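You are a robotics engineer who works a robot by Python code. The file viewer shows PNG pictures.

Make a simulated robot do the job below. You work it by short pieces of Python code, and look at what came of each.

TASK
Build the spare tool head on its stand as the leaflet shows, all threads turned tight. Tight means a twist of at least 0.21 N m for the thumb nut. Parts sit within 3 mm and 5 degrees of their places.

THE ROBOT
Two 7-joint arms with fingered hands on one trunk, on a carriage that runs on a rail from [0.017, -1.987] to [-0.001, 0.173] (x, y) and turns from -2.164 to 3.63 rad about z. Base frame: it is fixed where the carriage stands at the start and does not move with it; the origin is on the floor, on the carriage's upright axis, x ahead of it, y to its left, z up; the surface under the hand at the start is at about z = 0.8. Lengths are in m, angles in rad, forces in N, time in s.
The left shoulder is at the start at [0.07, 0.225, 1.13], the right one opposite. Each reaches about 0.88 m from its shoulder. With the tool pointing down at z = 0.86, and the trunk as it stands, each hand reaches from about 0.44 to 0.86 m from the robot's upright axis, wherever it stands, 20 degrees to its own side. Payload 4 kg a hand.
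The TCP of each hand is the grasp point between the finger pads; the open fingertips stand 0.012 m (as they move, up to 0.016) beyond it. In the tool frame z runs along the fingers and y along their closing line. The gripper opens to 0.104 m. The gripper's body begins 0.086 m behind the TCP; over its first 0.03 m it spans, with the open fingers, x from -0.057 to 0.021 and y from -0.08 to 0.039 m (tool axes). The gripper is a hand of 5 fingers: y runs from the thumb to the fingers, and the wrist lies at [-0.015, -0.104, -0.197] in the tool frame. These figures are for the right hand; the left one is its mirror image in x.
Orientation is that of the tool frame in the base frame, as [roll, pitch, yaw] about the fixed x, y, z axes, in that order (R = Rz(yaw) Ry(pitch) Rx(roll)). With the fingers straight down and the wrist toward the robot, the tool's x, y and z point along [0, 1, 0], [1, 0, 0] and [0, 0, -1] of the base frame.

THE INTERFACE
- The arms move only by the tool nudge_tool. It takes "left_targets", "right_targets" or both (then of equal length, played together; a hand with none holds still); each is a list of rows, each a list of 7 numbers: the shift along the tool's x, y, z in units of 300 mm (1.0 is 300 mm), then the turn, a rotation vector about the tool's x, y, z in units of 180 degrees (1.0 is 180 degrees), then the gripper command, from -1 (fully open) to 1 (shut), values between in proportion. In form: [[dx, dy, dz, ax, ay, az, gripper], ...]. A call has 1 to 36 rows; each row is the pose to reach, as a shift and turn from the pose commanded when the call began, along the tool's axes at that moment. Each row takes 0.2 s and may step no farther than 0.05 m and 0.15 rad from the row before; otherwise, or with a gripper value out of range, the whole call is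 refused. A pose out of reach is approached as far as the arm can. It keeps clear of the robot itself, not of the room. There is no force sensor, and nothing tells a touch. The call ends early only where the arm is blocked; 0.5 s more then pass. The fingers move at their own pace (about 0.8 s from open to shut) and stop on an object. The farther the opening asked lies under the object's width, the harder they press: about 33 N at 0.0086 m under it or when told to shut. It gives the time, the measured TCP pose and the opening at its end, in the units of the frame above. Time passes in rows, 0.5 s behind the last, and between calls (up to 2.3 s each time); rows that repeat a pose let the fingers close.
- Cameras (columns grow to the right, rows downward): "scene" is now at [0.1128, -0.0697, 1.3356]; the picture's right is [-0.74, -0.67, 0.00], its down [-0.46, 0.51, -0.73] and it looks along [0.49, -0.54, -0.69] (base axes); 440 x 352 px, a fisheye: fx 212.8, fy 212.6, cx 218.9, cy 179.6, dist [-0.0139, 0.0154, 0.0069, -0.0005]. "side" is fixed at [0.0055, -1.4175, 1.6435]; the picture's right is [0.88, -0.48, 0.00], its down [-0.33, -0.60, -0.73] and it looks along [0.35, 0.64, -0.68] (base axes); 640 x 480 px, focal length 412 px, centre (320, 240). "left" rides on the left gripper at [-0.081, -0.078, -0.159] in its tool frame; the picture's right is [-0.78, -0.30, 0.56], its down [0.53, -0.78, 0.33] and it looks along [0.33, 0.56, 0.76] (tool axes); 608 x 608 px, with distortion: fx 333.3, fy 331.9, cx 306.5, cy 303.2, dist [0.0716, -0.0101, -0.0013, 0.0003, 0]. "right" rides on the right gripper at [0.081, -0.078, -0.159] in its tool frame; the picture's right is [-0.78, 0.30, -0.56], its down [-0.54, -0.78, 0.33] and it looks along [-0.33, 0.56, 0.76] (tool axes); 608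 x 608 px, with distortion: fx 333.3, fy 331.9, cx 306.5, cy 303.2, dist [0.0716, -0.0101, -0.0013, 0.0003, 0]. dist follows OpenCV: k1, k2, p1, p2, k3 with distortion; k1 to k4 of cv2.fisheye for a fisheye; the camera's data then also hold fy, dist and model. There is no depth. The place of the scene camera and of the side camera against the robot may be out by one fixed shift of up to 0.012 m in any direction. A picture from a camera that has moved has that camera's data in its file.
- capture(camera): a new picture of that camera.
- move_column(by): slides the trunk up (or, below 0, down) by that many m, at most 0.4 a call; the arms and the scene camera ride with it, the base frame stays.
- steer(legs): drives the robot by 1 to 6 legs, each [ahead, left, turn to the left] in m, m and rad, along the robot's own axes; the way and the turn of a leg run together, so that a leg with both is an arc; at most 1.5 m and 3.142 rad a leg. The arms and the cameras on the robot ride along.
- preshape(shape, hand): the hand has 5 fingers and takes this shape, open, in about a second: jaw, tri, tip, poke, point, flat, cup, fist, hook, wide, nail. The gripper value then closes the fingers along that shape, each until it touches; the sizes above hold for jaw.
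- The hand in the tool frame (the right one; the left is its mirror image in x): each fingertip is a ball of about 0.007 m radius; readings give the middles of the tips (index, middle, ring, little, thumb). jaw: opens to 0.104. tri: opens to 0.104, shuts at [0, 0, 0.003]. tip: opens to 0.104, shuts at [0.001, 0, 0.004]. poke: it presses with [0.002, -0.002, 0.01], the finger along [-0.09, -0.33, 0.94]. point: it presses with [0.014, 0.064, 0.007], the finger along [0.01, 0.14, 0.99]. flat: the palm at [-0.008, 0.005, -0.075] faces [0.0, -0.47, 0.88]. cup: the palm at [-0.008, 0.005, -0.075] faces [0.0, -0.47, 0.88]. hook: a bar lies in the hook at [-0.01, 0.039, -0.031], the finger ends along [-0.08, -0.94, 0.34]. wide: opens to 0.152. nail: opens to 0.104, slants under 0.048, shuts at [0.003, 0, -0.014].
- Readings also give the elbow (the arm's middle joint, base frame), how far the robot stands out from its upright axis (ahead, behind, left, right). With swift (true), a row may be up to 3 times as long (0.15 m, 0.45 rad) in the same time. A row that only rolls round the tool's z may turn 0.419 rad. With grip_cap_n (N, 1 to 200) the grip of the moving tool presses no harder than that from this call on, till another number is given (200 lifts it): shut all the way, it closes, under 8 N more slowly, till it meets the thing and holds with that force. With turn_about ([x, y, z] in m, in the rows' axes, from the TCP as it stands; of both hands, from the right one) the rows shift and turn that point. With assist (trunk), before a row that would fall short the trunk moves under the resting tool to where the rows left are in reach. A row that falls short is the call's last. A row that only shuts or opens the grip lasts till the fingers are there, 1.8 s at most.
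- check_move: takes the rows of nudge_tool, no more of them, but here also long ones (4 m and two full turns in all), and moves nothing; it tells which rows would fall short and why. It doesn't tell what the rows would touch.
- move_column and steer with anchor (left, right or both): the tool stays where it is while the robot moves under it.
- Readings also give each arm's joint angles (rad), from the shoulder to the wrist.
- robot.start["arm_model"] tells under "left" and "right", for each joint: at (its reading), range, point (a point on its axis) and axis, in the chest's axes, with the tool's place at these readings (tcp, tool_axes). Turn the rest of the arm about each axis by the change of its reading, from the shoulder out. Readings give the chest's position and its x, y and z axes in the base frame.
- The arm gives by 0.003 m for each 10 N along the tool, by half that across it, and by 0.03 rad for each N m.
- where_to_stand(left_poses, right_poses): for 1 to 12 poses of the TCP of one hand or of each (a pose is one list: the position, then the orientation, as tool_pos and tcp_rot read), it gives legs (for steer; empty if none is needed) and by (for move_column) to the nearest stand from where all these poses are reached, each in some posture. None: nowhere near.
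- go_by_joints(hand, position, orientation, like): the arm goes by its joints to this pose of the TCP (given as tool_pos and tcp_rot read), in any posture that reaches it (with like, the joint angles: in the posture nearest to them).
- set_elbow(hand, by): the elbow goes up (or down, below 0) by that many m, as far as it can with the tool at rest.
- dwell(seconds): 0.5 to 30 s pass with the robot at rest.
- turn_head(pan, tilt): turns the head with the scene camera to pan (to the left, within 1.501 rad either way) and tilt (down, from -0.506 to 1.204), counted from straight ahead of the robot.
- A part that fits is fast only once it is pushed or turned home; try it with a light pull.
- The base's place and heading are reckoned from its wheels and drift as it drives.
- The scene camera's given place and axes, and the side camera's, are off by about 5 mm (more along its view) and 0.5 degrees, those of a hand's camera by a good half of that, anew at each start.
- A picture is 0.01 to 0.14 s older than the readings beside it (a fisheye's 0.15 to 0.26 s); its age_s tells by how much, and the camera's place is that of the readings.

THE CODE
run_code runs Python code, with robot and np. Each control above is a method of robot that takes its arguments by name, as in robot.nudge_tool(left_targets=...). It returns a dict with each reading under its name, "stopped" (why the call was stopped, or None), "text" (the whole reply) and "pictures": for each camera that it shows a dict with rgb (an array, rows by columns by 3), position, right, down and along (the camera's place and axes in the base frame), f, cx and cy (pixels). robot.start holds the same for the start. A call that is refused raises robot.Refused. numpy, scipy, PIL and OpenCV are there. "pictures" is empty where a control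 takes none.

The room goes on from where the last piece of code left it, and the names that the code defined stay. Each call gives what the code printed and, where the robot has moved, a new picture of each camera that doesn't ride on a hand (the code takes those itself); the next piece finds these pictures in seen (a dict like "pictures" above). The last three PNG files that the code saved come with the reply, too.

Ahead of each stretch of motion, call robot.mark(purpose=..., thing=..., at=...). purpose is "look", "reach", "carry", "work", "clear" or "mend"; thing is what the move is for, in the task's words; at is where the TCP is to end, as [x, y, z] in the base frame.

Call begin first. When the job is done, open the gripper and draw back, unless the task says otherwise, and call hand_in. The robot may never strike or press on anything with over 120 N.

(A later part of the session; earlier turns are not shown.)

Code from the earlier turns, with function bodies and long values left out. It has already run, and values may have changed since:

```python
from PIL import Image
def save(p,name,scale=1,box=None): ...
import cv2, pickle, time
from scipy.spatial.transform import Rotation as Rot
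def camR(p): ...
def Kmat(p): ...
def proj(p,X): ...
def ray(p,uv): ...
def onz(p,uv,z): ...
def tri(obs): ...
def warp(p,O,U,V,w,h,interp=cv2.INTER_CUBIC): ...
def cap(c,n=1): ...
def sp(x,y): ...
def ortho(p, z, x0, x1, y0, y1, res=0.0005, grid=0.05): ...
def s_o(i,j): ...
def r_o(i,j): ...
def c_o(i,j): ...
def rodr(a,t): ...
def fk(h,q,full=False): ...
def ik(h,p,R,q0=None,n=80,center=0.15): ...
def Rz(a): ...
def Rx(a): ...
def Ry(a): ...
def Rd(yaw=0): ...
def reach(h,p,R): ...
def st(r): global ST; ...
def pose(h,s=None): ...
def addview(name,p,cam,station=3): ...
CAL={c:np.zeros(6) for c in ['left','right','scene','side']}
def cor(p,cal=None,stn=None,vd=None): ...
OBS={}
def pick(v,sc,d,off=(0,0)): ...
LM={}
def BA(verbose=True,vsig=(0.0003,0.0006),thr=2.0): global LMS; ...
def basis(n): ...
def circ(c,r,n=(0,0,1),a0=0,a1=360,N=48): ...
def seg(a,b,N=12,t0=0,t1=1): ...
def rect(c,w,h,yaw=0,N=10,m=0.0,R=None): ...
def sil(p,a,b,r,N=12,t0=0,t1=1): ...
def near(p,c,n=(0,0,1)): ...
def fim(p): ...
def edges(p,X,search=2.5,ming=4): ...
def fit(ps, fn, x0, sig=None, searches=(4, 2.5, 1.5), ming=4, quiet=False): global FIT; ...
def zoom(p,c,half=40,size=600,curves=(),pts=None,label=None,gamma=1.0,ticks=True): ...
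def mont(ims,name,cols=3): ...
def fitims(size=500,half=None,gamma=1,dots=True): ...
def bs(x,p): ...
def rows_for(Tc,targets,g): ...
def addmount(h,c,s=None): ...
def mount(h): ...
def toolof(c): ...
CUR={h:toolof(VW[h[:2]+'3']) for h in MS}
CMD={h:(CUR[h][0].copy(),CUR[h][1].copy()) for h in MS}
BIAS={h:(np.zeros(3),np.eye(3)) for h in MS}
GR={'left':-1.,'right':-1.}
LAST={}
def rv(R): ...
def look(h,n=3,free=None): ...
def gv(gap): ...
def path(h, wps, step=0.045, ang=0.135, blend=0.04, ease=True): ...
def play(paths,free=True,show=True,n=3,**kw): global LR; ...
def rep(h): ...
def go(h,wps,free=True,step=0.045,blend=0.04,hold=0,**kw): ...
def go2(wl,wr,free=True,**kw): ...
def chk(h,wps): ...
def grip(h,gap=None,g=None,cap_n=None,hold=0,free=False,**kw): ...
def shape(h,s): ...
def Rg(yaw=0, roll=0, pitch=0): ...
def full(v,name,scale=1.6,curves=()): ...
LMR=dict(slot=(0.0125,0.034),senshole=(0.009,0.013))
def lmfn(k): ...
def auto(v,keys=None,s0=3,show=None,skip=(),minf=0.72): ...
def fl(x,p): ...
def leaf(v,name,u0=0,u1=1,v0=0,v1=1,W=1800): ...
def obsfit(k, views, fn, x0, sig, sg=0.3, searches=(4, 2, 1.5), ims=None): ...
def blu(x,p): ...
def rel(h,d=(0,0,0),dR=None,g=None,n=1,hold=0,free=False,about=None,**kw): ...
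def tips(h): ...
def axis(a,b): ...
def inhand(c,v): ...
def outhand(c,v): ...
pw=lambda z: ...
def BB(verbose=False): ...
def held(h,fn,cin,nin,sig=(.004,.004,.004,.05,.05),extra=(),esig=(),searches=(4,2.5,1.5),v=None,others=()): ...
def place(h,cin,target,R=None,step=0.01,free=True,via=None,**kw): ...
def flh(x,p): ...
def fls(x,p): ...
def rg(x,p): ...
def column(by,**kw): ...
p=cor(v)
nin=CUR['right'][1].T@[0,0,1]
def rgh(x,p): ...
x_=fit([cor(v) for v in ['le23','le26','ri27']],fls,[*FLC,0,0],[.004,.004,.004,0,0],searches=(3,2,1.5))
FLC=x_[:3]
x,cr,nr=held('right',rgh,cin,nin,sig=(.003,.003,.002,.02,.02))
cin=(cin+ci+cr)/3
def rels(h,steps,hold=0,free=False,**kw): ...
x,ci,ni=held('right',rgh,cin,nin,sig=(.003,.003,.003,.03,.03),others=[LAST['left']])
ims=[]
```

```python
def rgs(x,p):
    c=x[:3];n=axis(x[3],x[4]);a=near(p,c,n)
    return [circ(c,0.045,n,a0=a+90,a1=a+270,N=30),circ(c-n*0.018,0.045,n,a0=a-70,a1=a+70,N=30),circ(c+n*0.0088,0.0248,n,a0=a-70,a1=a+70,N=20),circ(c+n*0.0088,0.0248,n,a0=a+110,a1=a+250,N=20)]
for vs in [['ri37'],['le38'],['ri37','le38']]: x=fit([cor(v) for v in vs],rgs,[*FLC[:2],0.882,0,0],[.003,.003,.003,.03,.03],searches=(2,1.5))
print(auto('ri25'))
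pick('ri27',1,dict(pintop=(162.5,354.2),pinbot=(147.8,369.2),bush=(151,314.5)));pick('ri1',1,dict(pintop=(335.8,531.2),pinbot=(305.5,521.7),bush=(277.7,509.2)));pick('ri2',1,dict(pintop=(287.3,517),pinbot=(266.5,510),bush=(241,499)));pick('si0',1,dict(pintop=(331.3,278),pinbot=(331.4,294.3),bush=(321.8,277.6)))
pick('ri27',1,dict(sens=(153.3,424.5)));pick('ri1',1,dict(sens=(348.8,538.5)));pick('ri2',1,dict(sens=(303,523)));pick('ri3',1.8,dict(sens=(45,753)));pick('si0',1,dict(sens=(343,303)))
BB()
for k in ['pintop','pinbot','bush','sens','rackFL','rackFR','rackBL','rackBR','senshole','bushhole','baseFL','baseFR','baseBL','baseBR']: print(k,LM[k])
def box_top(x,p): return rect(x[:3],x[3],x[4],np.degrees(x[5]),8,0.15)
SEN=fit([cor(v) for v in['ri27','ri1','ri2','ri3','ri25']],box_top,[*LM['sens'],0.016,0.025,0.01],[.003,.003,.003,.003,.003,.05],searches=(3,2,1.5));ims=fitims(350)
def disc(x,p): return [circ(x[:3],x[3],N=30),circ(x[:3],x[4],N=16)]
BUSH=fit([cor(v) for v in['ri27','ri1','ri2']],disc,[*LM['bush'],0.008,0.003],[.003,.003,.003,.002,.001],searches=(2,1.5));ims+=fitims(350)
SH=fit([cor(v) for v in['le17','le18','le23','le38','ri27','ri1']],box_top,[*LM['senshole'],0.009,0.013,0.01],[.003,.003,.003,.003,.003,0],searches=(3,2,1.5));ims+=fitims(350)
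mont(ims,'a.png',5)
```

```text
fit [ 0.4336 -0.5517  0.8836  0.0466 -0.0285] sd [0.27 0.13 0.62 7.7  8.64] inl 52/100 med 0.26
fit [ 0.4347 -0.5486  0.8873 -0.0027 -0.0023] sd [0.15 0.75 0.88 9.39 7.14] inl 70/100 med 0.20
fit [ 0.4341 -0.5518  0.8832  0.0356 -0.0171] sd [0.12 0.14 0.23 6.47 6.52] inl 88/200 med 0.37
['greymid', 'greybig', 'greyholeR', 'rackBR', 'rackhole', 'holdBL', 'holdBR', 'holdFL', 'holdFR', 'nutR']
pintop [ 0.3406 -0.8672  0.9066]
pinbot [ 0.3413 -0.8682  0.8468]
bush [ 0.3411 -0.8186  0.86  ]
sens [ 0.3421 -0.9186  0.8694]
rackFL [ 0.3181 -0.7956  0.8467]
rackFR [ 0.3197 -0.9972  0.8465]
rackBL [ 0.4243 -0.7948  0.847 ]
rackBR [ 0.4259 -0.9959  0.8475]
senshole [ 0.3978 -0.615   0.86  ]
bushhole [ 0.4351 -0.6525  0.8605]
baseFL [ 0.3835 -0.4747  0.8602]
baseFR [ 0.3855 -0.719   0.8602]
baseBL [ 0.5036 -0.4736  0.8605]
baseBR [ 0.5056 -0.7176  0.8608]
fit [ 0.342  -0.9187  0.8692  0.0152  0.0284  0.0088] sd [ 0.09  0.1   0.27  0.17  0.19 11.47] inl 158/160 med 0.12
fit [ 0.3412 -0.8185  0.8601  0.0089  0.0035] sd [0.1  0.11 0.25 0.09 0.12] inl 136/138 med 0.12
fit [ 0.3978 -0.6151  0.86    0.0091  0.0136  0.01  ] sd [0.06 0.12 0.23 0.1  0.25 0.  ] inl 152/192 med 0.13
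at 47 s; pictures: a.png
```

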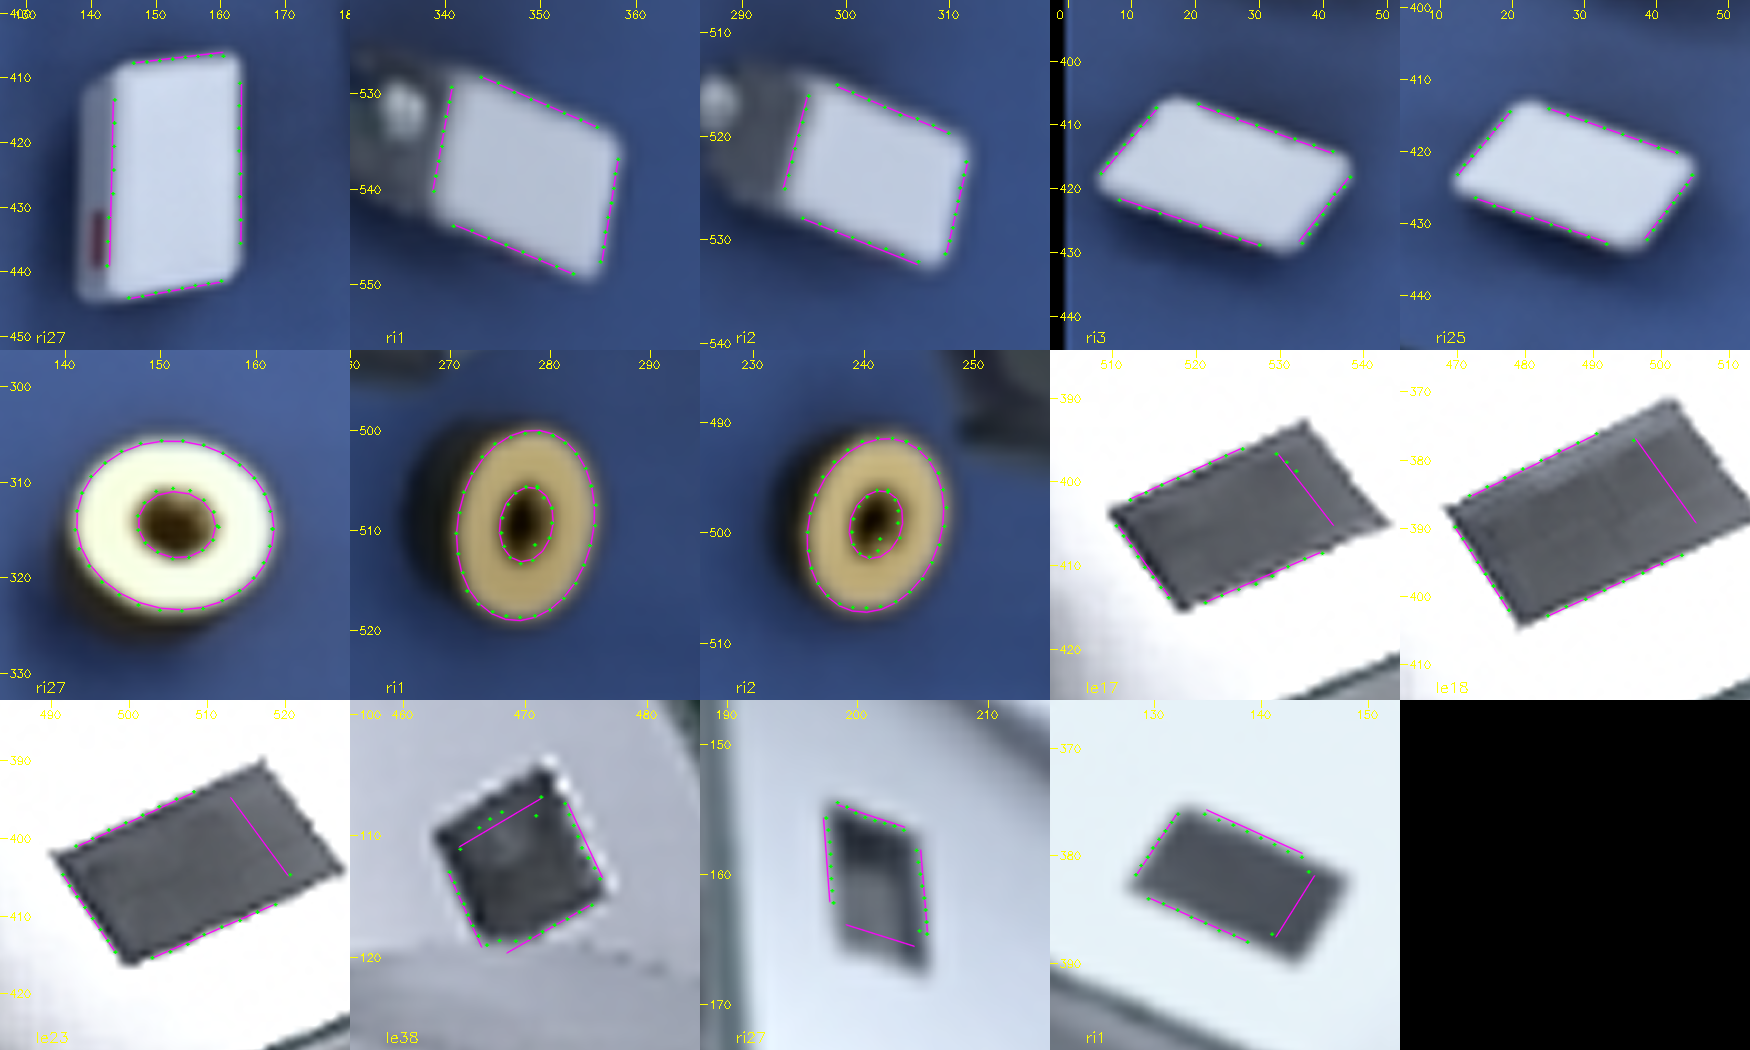

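```python
for k in [k for k in OBS if k[1] in('senshole','slot')]: OBS.pop(k)
SH=fit([cor(v) for v in['le17','le18','le23','le38','ri27','ri1']],box_top,[0.3978,-0.617,0.86,0.0092,0.0175,0.009],[.003,.003,.003,.003,.003,0],searches=(2,1.5));ims=fitims(300)
SL=fit([cor(v) for v in['le11','le17','le26','le3','ri1','ri2']],box_top,[0.487,-0.632,0.8603,0.0125,0.034,0.009],[.003,.003,0,.003,.005,0],searches=(3,2,1.5));ims+=fitims(300)
mont(ims,'a.png',6)
LM['senshole']=SH[:3].copy();LMR['senshole']=tuple(SH[3:5]);LM['slot']=SL[:3].copy();LMR['slot']=tuple(SL[3:5])
for v in ['le17','le18','le19','le23','le26','le38','ri27','ri1','ri2','ri31','ri33']: auto(v,['senshole'],s0=2)
for v in ['le11','le17','le26','le3','ri1','ri2']: auto(v,['slot'],s0=2)
BB()
Rw=Rg(0.5,0,4)
W_=[([0.44,-0.58,1.045],Rg(20),gv(0.06)),([0.44,-0.80,1.045],Rg(10),gv(0.035)),([0.36,-0.915,0.95],Rw,gv(0.024)),([0.3415,-0.9187,0.90],Rw,None,0.02)]
chk('right',W_+[([0.3415,-0.9187,0.86],Rw)])
```

```text
fit [ 0.3978 -0.6168  0.86    0.0091  0.017   0.009 ] sd [0.06 0.06 0.19 0.1  0.12 0.  ] inl 191/192 med 0.13
fit [ 0.4868 -0.6319  0.8603  0.0127  0.0371  0.009 ] sd [0.08 0.09 0.   0.17 0.18 0.  ] inl 192/192 med 0.11
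every row is in reach
at 47 s; pictures: scene, side, a.png
```

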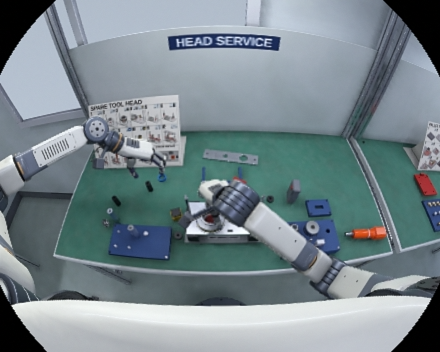

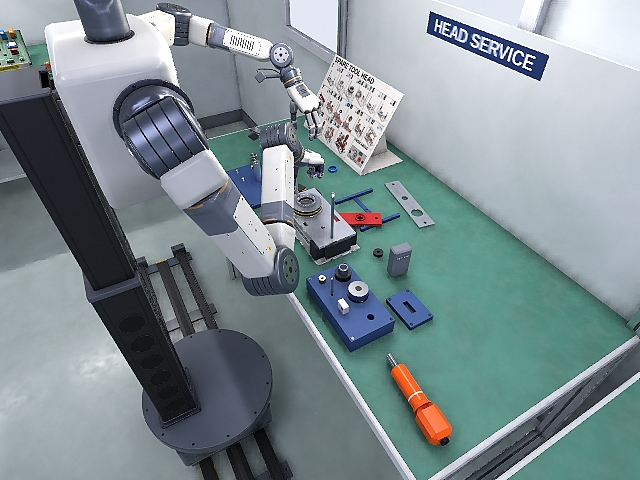

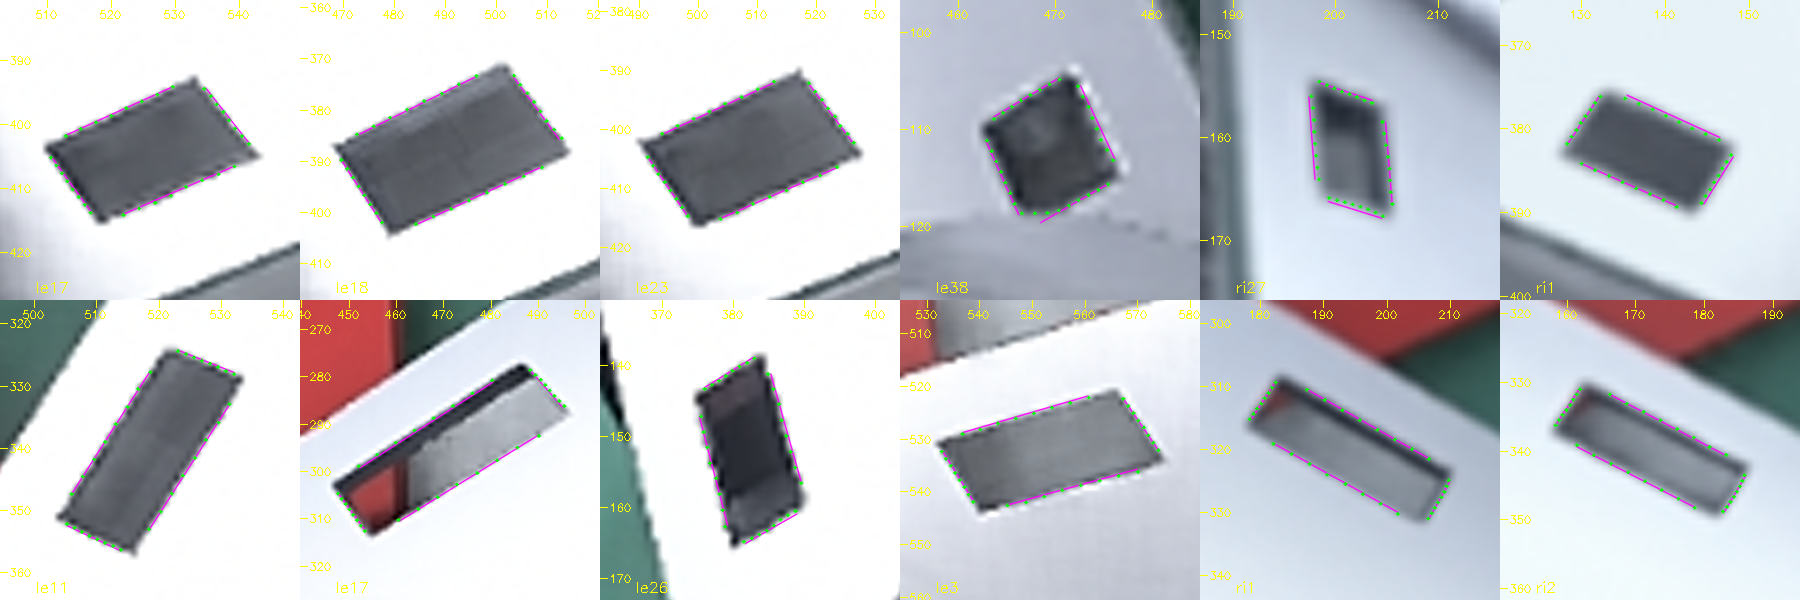

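```python
BY=0.5
robot.mark(purpose='reach',thing='white sensor (step 4)',at=[0.342,-0.919,0.863])
go('right',W_,hold=1,free=False);v=LAST['right'];print(auto(v),tips('right'));BB()
def tipc(v):
    p=cor(v);tp,tR=toolof(v);return [(circ(tp+tR@t,0.007,n=p['position']-tp-tR@t),3) for t in p['tips'][[0,1,4]]]
x=fit([cor(v)],box_top,SEN,[.003,.003,0,0,0,.05],searches=(3,2,1.5))
SEN=fit([cor(q) for q in['ri27','ri1','ri2','ri3','ri25',v]],box_top,SEN,[.003,.003,.003,.003,.003,.05],searches=(3,2,1.5))
save(zoom(cor(v),SEN[:3]+[0,0,0.01],130,1000,box_top(SEN,0)+tipc(v)),'a.png')
```

```text
right ri39 t 50.8 p [ 0.3404 -0.9172  0.8989] rot [-0.3  -3.75  0.58] meas-cmd [-1.6  2.  -2.1] [-0.3   0.25  0.06] gap 0.0232 chest z 1.3154
['greyholeR', 'rackFL', 'rackFR', 'rackBL', 'rackBR', 'rackhole', 'holdBL', 'holdFL', 'holdFR', 'nutR', 'baseBR'] [[ 0.0091  0.0189  0.0045]
 [-0.0086  0.019   0.0033]
 [ 0.0003 -0.0194  0.0029]]
fit [ 0.3426 -0.9187  0.8692  0.0152  0.0284  0.0005] sd [ 0.18  0.16  0.    0.    0.   22.1 ] inl 24/32 med 0.13
fit [ 0.3423 -0.9188  0.8694  0.0152  0.0284  0.0061] sd [ 0.08  0.1   0.23  0.16  0.17 10.43] inl 178/192 med 0.13
at 51 s; pictures: scene, side, a.png
```

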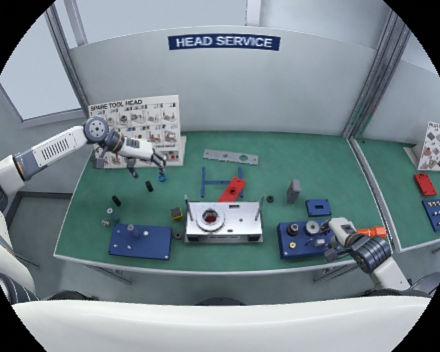

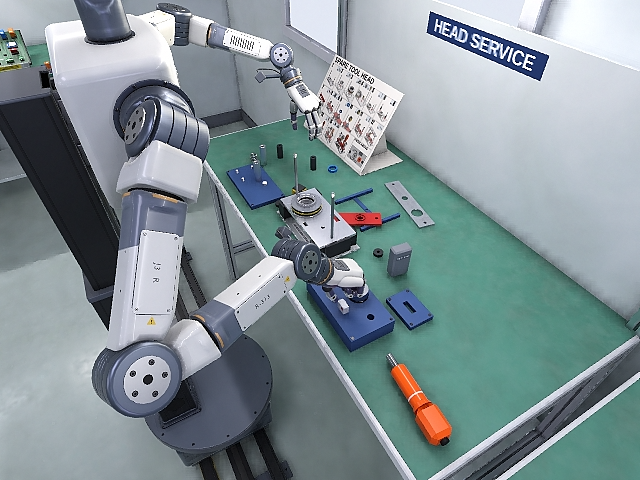

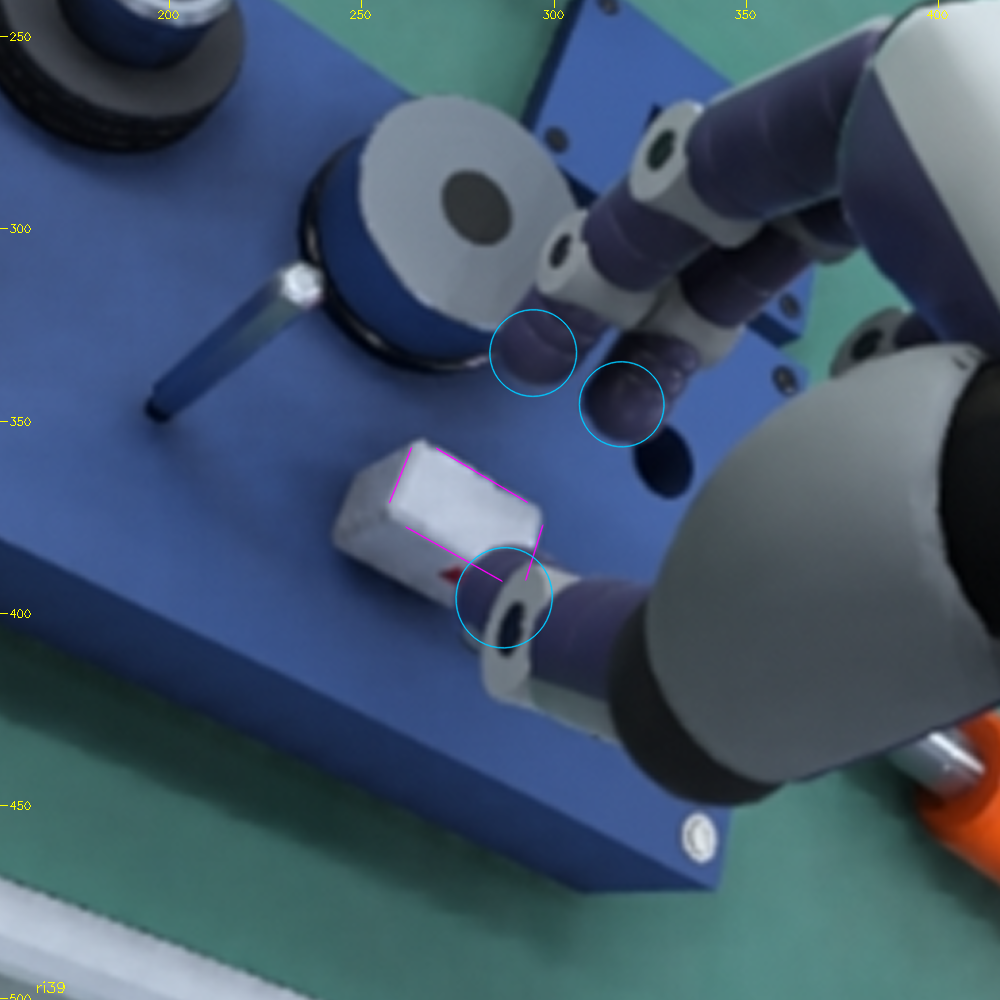

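```python
BIAS['right']=(np.array([-0.7,0.8,-1])/1000,np.eye(3))
go('right',[([0.3418,-0.9188,0.8645],Rw,None,0.009)],free=False,hold=1)
grip('right',g=1,cap_n=15,hold=1);vg=LAST['right']
a=zoom(cor(vg),SEN[:3],70,700,box_top(SEN,0)+tipc(vg))
save(a,'a.png')
```

```text
right ri40 t 52.2 p [ 0.3407 -0.9181  0.8658] rot [-0.17 -3.74  0.66] meas-cmd [-1.8  1.5  0.3] [-0.18  0.26  0.15] gap 0.0232 chest z 1.3154
right ri41 t 53.7 p [ 0.3408 -0.9182  0.8659] rot [-0.16 -3.77  0.62] meas-cmd [-1.7  1.4  0.4] [-0.16  0.23  0.11] gap 0.0111 chest z 1.3154
 tips [[0.0083, 0.0109, 0.0042], [-0.009, 0.0118, 0.0026], [-0.0256, -0.0072, -0.0617], [-0.036, -0.008, -0.0677], [0.0003, -0.0132, 0.0018]]
at 54 s; pictures: scene, side, a.png
```

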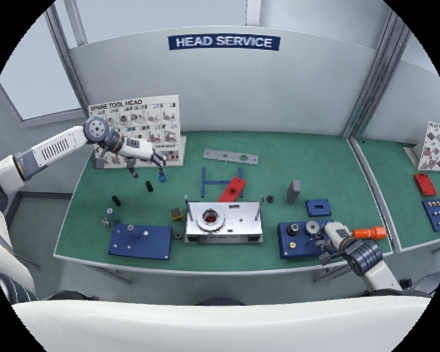

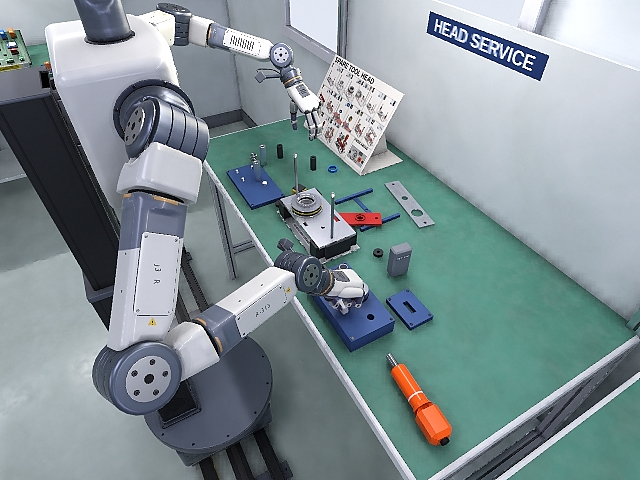

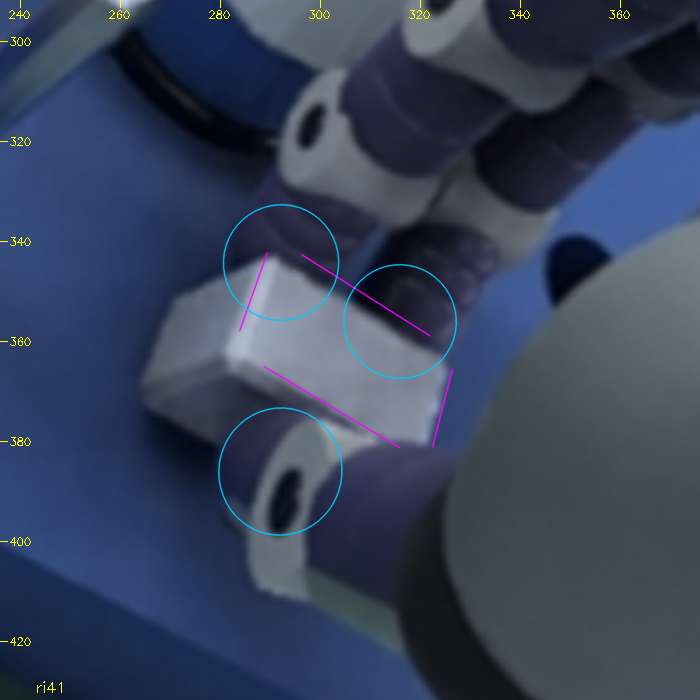

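```python
robot.mark(purpose='carry',thing='white sensor (step 4)',at=[0.398,-0.617,0.879])
rels('right',[([0,0,0.02],4),([0.004,0,0.03],2)]);v=LAST['right'];print(tips('right'))
mont([zoom(cor(v),CUR['right'][0]-[0,0,0.008],50,800,gamma=0.75)],'a.png')
```

```text
right ri42 t 55.4 p [ 0.3455 -0.92    0.9151] rot [-0.29 -3.8   0.56] meas-cmd [-1.  -0.4 -0.4] [-0.29  0.19  0.04] gap 0.011 chest z 1.3154
[[ 0.0083  0.0109  0.0042]
 [-0.009   0.0118  0.0026]
 [ 0.0003 -0.0132  0.0018]]
at 55 s; pictures: scene, side, a.png
```

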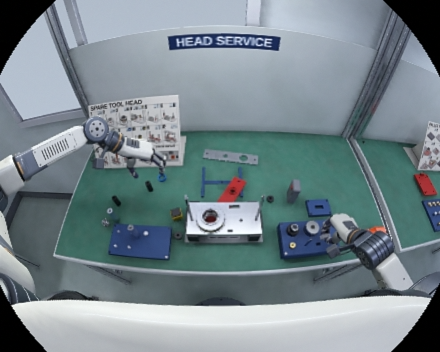

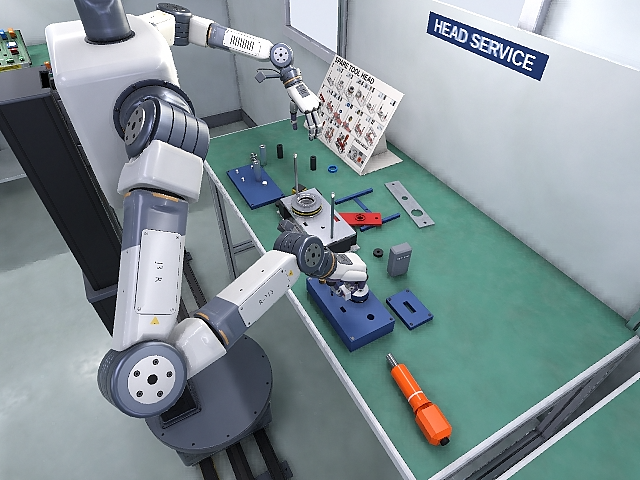

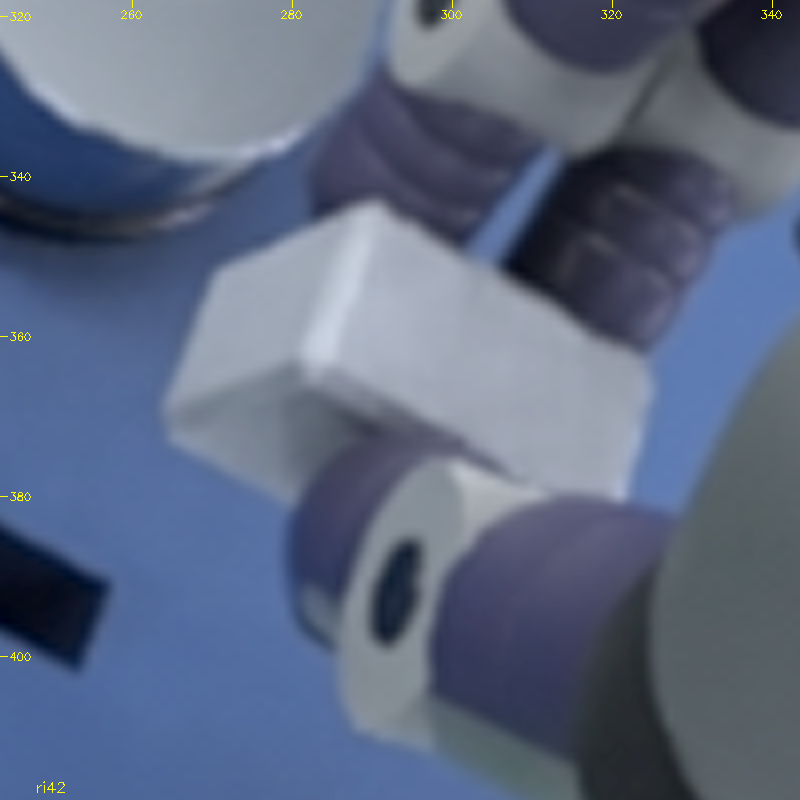

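```python
from scipy.spatial import ConvexHull
def cbox(w,l,h,c):
    V=[]
    for sx in(-1,1):
        for sy in(-1,1):
            V+=[[sx*(w/2-c),sy*(l/2-c),0],[sx*w/2,sy*(l/2-c),-c],[sx*(w/2-c),sy*l/2,-c],[sx*w/2,sy*(l/2-c),-h],[sx*(w/2-c),sy*l/2,-h]]
    return np.array(V)
def hullfn(Vf,x0,ps,minpx=5):
    E={}
    for p in ps:
        u=proj(p,Vf(np.array(x0)));hv=ConvexHull(u).vertices
        E[p['name']]=[(a,b,int(min(14,max(4,np.linalg.norm(u[a]-u[b])/2)))) for a,b in zip(hv,np.roll(hv,-1)) if np.linalg.norm(u[a]-u[b])>minpx]
    def fn(x,p): V=Vf(x);return [seg(V[a],V[b],n,0.1,0.9) for a,b,n in E[p['name']]]
    return fn
def Rv(v): return Rot.from_rotvec(v).as_matrix()
sV=lambda x: x[:3]+cbox(*x[6:10])@Rv(x[3:6]).T
x0=[*SEN[:3],0,0,0.008,0.0155,0.0285,0.0225,0.0012];ps=[cor(v) for v in['ri27','ri39','ri1','ri2','ri3']]
SX=fit(ps,hullfn(sV,x0,ps),x0,[.002,.002,.002,0,0,.02,.002,.002,.002,.001],searches=(2,1.5));mont(fitims(400),'a.png',5)
W_=[([0.355,-0.90,0.96],Rg(5,0,4)),([0.368,-0.74,0.955],Rg(12,0,4)),([0.37,-0.625,0.94],Rw),([0.397,-0.617,0.902],Rw,None,0.015)]
chk('right',W_)
```

```text
fit [ 0.3424 -0.9187  0.8705  0.      0.      0.014   0.0149  0.0281  0.0225  0.0011] sd [0.08 0.1  0.4  0.   0.   7.93 0.17 0.22 0.49 0.35] inl 200/228 med 0.17
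every row is in reach
at 55 s; pictures: scene, side, a.png
```

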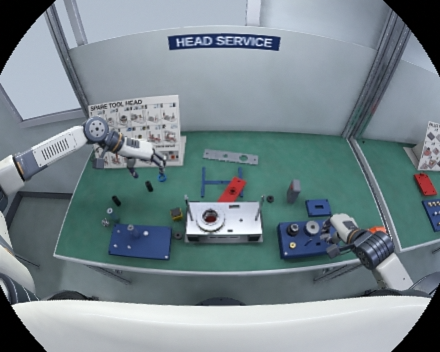

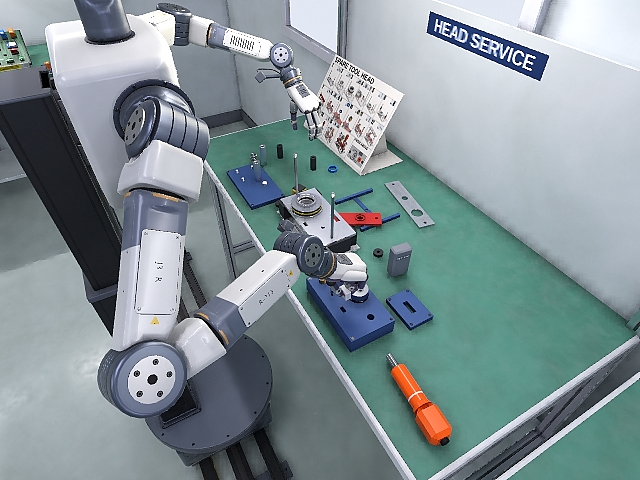

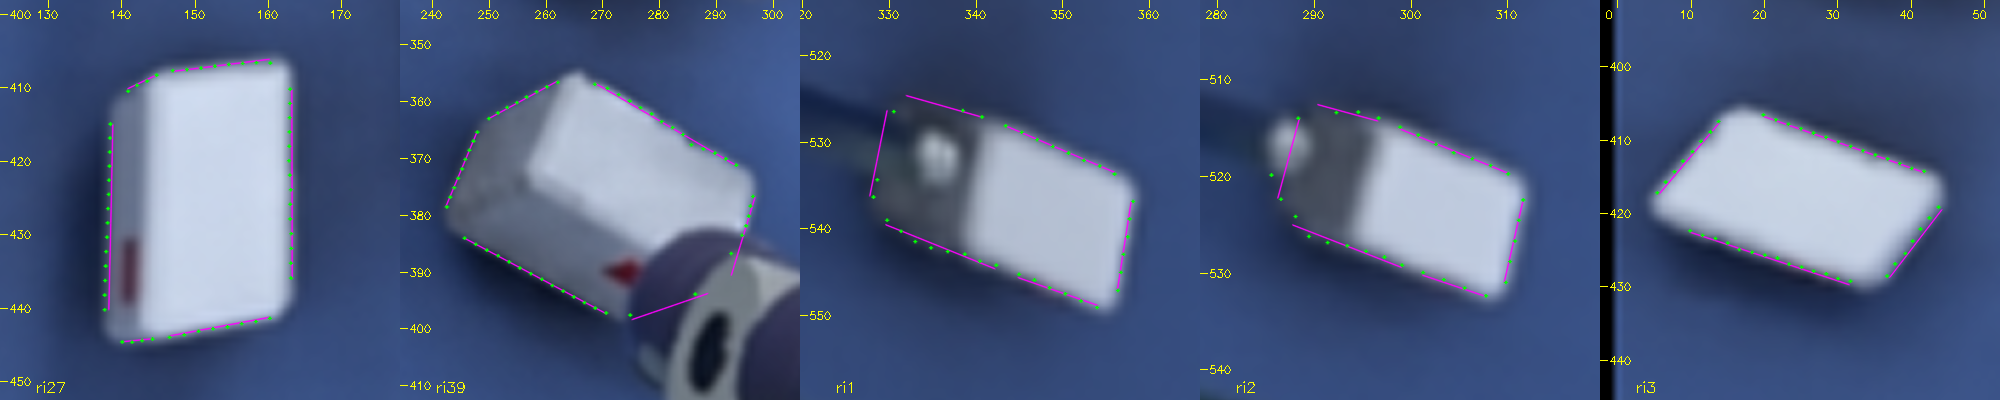

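```python
go('right',W_,hold=1,free=False);look('left',5)
vr,vl=LAST['right'],LAST['left'];print(auto(vr),auto(vl));BB()
cin=inhand(SX[:3]+[-0.002,0,0],vg);c=outhand(cin,vr)
x0=np.r_[c,0,-0.03,0.01,SX[6:]];ps=[cor(vr),cor(vl)];fn=hullfn(sV,x0,ps)
mont([zoom(p,c-[0,0,0.022],hf,850,fn(x0,p)+[(q,1) for q in box_top(np.r_[LM['senshole'],SH[3:]],p)],gamma=0.8) for p,hf in zip(ps,(60,35))],'a.png')
```

```text
right ri43 t 58.2 p [ 0.3971 -0.619   0.9044] rot [ 0.1  -3.9   0.41] meas-cmd [-0.6 -1.2  1.4] [ 0.1   0.1  -0.09] gap 0.011 chest z 1.3156
['greyholeL', 'greymid', 'greybig', 'greyholeR', 'redhole', 'Hscrew', 'rackBL', 'baseFL', 'senshole'] ['greyholeL', 'greybig', 'greyholeR', 'redhole', 'Hscrew', 'postLtop', 'holdBL', 'holdBR', 'holdFL', 'pegBR', 'blk1top', 'nutL', 'nutR', 'baseBL', 'baseBR', 'baseFL', 'senshole', 'slot']
at 58 s; pictures: scene, side, a.png
```

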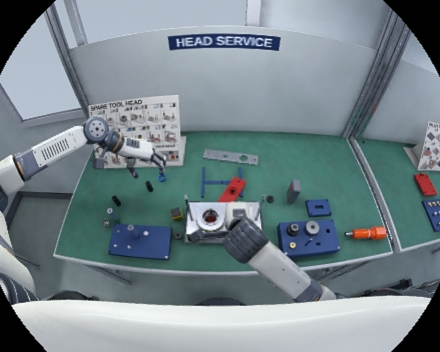

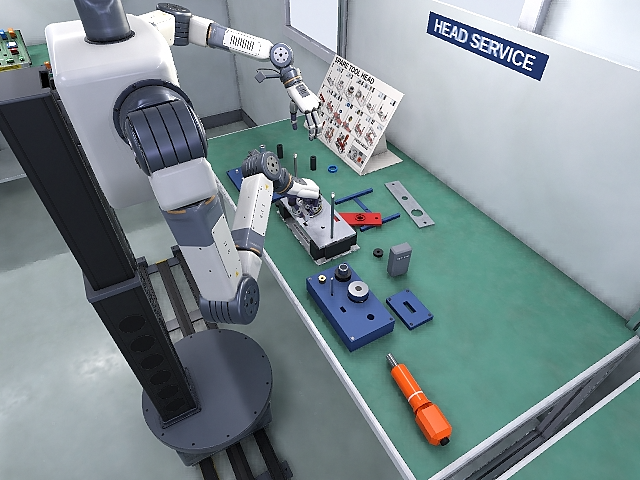

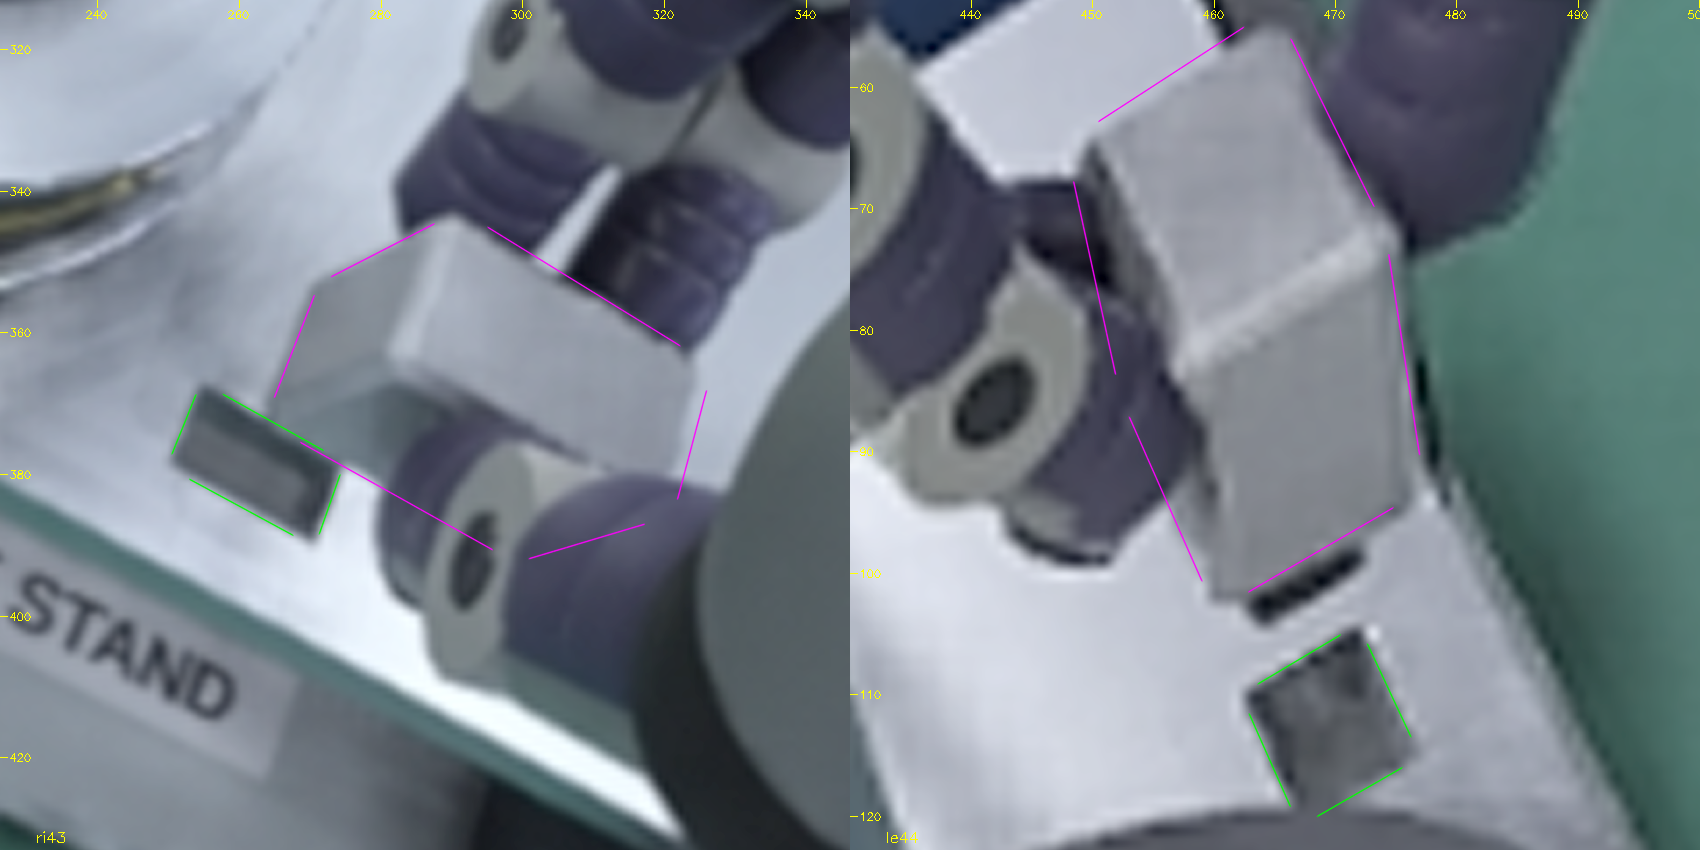

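```python
def masked(v,polys=(),keep=None):
    p=cor(v);m=np.zeros(p['rgb'].shape[:2],np.uint8)
    if keep is not None:
        m[:]=1
        for q in keep: cv2.fillPoly(m,[np.array(q,np.int32)],0)
    for q in polys: cv2.fillPoly(m,[np.array(q,np.int32)],1)
    p['mask']=m>0;return p
thumbR=[[278,378],[290,371],[312,379],[330,378],[340,420],[278,410]]
ps=[masked(vr,[thumbR]),masked(vl,[[[440,72],[452,76],[458,84],[460,92],[452,101],[440,100]],[[462,100],[472,96],[474,100],[465,106]]])]
x0[:3]+=[-0.0005,0.001,0]
def sfn(x0,ps):
    f0=hullfn(sV,x0,ps)
    def fn(x,p):
        o=f0(x,p);R=Rv(x[3:6]);w,l,h,c=x[6:10]
        if p['cam']=='left': o=o+[seg(x[:3]+R@[-w/2+c,l/2,-c],x[:3]+R@[w/2-c,l/2,-c],8,.1,.9)]
        return o
    return fn
x=fit(ps,sfn(x0,ps),x0,[.003,.003,.003,.06,.06,.06,0,0,0,0],searches=(3,2,1.5));x=fit(ps,sfn(x,ps),x,[.003,.003,.003,.06,.06,.06,.0005,.0005,.001,0],searches=(2,1.5));ims=fitims(800,gamma=0.8)
R=Rv(x[3:6]);print('deg',np.degrees(x[3:6]),'bottom',x[:3]-R[:,2]*x[8],LM['senshole'])
for L,ci in [(0.006,2),(0.008,3)]: pass
pg=[(q,3) for q in rect(x[:3]-R[:,2]*(x[8]+0.007),0.008,0.016,R=R)]
ims.append(zoom(ps[1],x[:3]-R[:,2]*0.03,14,800,pg+[(q,1) for q in box_top(np.r_[LM['senshole'],SH[3:]],p)]))
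mont(ims,'a.png');XS=x
```

```text
fit [ 0.3965 -0.6191  0.9084 -0.0121 -0.0329  0.0182  0.0149  0.0281  0.0225  0.0011] sd [ 0.18  0.23  0.21 11.23 16.36 12.74  0.    0.    0.    0.  ] inl 75/128 med 0.15
fit [ 0.3964 -0.6188  0.9087 -0.018  -0.036   0.0172  0.0146  0.0279  0.0224  0.0011] sd [ 0.19  0.3   0.3  12.97 15.63 14.45  0.23  0.25  0.44  0.  ] inl 79/128 med 0.15
deg [-1.0341 -2.0614  0.9837] bottom [ 0.3972 -0.6192  0.8863] [ 0.398  -0.6168  0.8604]
at 58 s; pictures: none, as the robot has not moved
```

```python
_mont=mont
def mont(ims,name,cols=3):
    _mont(ims,name,cols);im=Image.open(name)
    if max(im.size)>1950: k=1950/max(im.size);im.resize((int(im.width*k),int(im.height*k)),Image.LANCZOS).save(name)
mont(ims,'a.png')
```

```text
at 58 s; pictures: a.png
```

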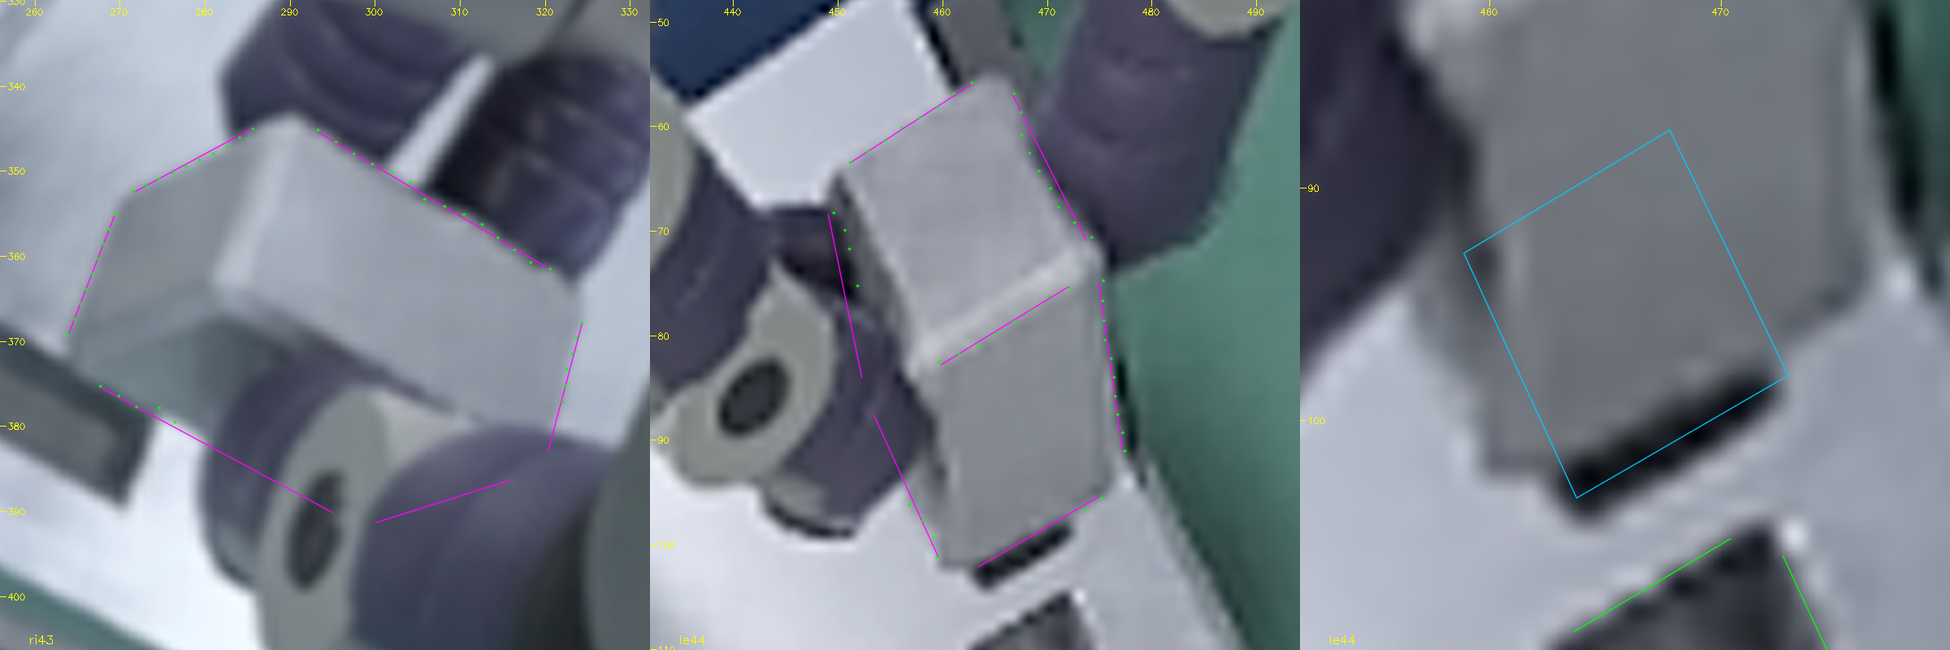

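```python
def toolfor(v,c,Ro,ct,Rt):
    tp,tR=toolof(v);Q=Rt@Ro.T;return np.asarray(ct)+Q@(tp-c),Q@tR
def retrack(x,v0,v1):
    p0,Ra=toolof(v0);p1,Rb=toolof(v1);Q=Rb@Ra.T;y=np.array(x);y[:3]=p1+Q@(x[:3]-p0);y[3:6]=Rot.from_matrix(Q@Rv(x[3:6])).as_rotvec();return y
pegtip=lambda x:x[:3]-Rv(x[3:6])[:,2]*0.0305
BIAS['right']=(np.array([-0.5,0.4,-0.3])/1000,np.eye(3))
tp,tR=toolfor(vr,pegtip(XS),Rv(XS[3:6]),LM['senshole']+[0,0,0.003],Rz(0.5))
go('right',[(tp,tR,None,0.005)],free=False,hold=2);look('left',5)
v0=vr;vr,vl=LAST['right'],LAST['left'];print(auto(vr),auto(vl,['baseFL','baseBL','baseBR','slot','nutL','pegBR']));BB()
x0=retrack(XS,v0,vr);print(pegtip(x0))
d=proj(cor(vl),x0[:3])-proj(ps[1],XS[:3])
ps=[masked(vr,[thumbR]),masked(vl,[np.array([[440,72],[452,76],[458,84],[460,92],[452,101],[440,100]])+d])]
x=fit(ps,sfn(x0,ps),x0,[.002,.002,.002,.02,.02,.02,0,0,0,0],searches=(2,1.5));print(pegtip(x),LM['senshole'],np.degrees(x[3:6]))
mont(fitims(800,gamma=0.8),'a.png');XS2=x
```

```text
right ri45 t 59.4 p [ 0.3993 -0.6186  0.8906] rot [ 1.09 -1.99 -0.14] meas-cmd [ 0.3 -1.2  0.7] [-0.04 -0.15 -0.02] gap 0.011 chest z 1.3156
['greyholeL', 'greymid', 'greybig', 'greyholeR', 'redhole', 'Hscrew', 'baseFL'] ['baseFL', 'baseBL', 'baseBR', 'slot', 'nutL', 'pegBR']
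[ 0.3988 -0.6185  0.8644]
fit [ 0.3982 -0.6179  0.8952  0.0027 -0.004   0.007   0.0146  0.0279  0.0224  0.0011] sd [ 0.17  0.24  0.24 10.52 12.26 12.47  0.    0.    0.    0.  ] inl 77/125 med 0.22
[ 0.3984 -0.6178  0.8647] [ 0.398  -0.6168  0.8604] [ 0.1553 -0.2281  0.3986]
at 59 s; pictures: scene, side, a.png
```

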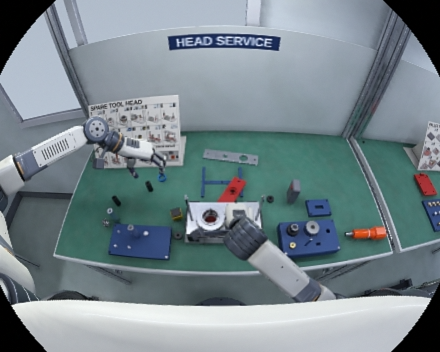

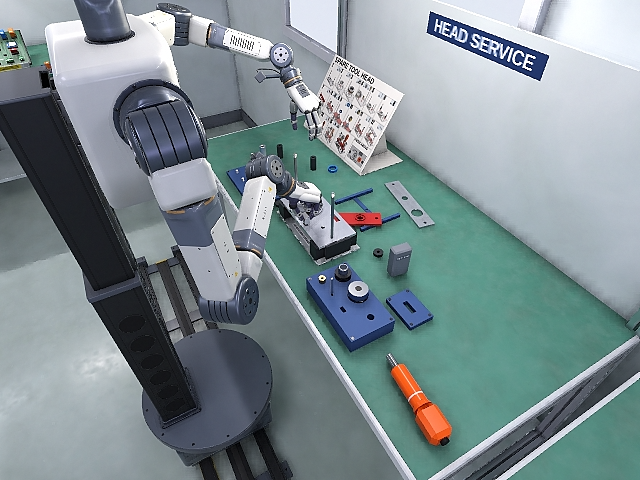

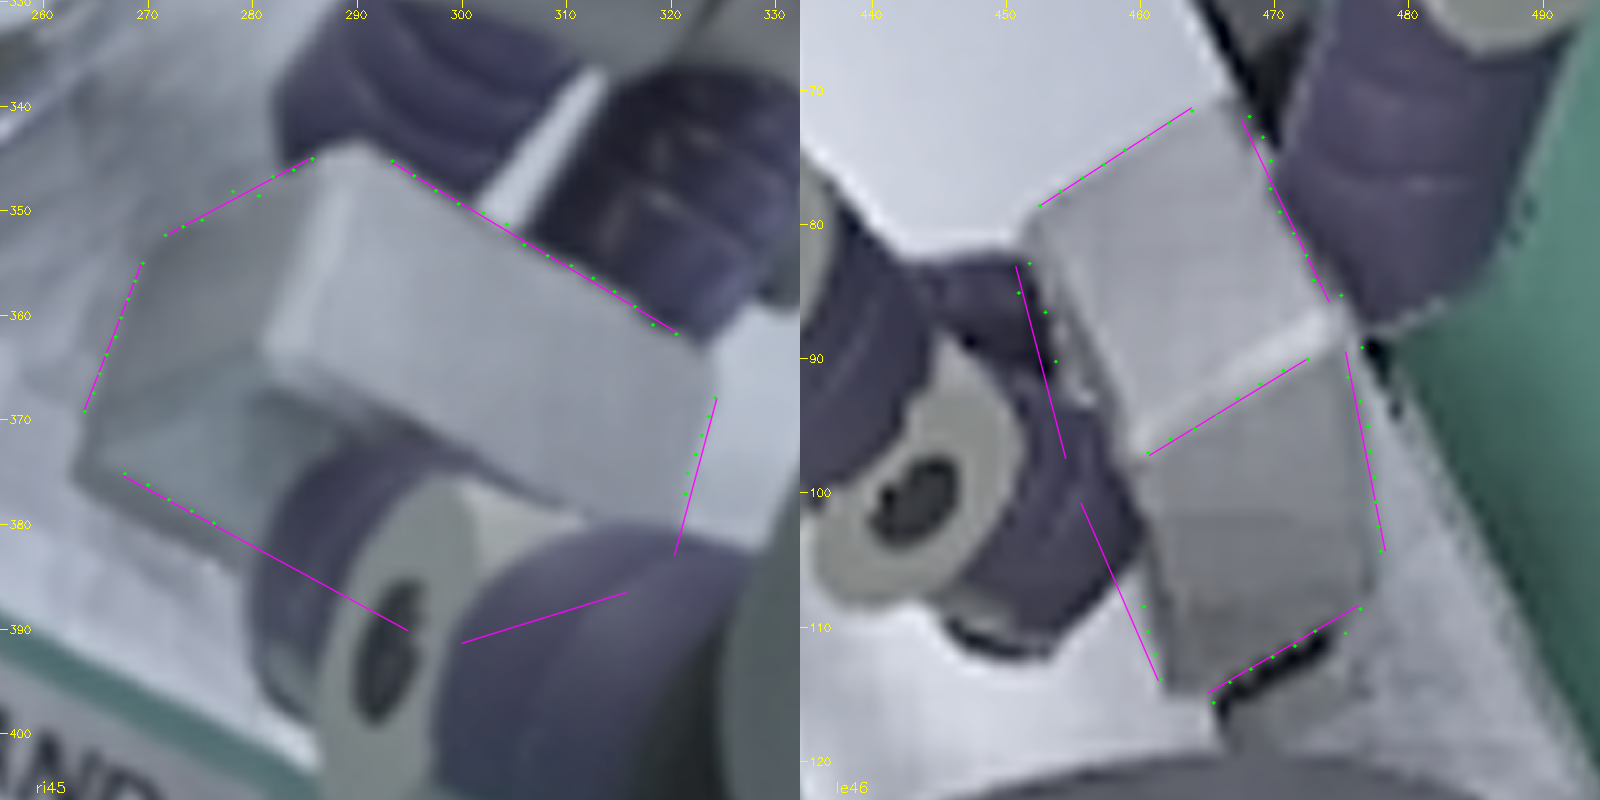

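```python
rels('right',[([-0.0006,0.0013,-0.002],2),([0,0,0],1),([0,0,-0.007],4)],hold=1)
print(pegtip(retrack(XS2,vr,LAST['right'])),tips('right'));look('left')
mont([zoom(cor(LAST[h]),LM['senshole']+[0,0,0.012],hf,800,gamma=0.8) for h,hf in[('right',50),('left',30)]],'a.png')
```

```text
right ri47 t 61.1 p [ 0.3991 -0.6176  0.8808] rot [ 1.12 -1.98 -0.18] meas-cmd [ 0.7 -1.5 -0.1] [-0.02 -0.15 -0.05] gap 0.0111 chest z 1.3156
[ 0.3982 -0.6169  0.855 ] [[ 0.0083  0.0109  0.0042]
 [-0.0086  0.0125  0.0037]
 [-0.0008 -0.0131  0.0014]]
at 61 s; pictures: scene, side, a.png
```

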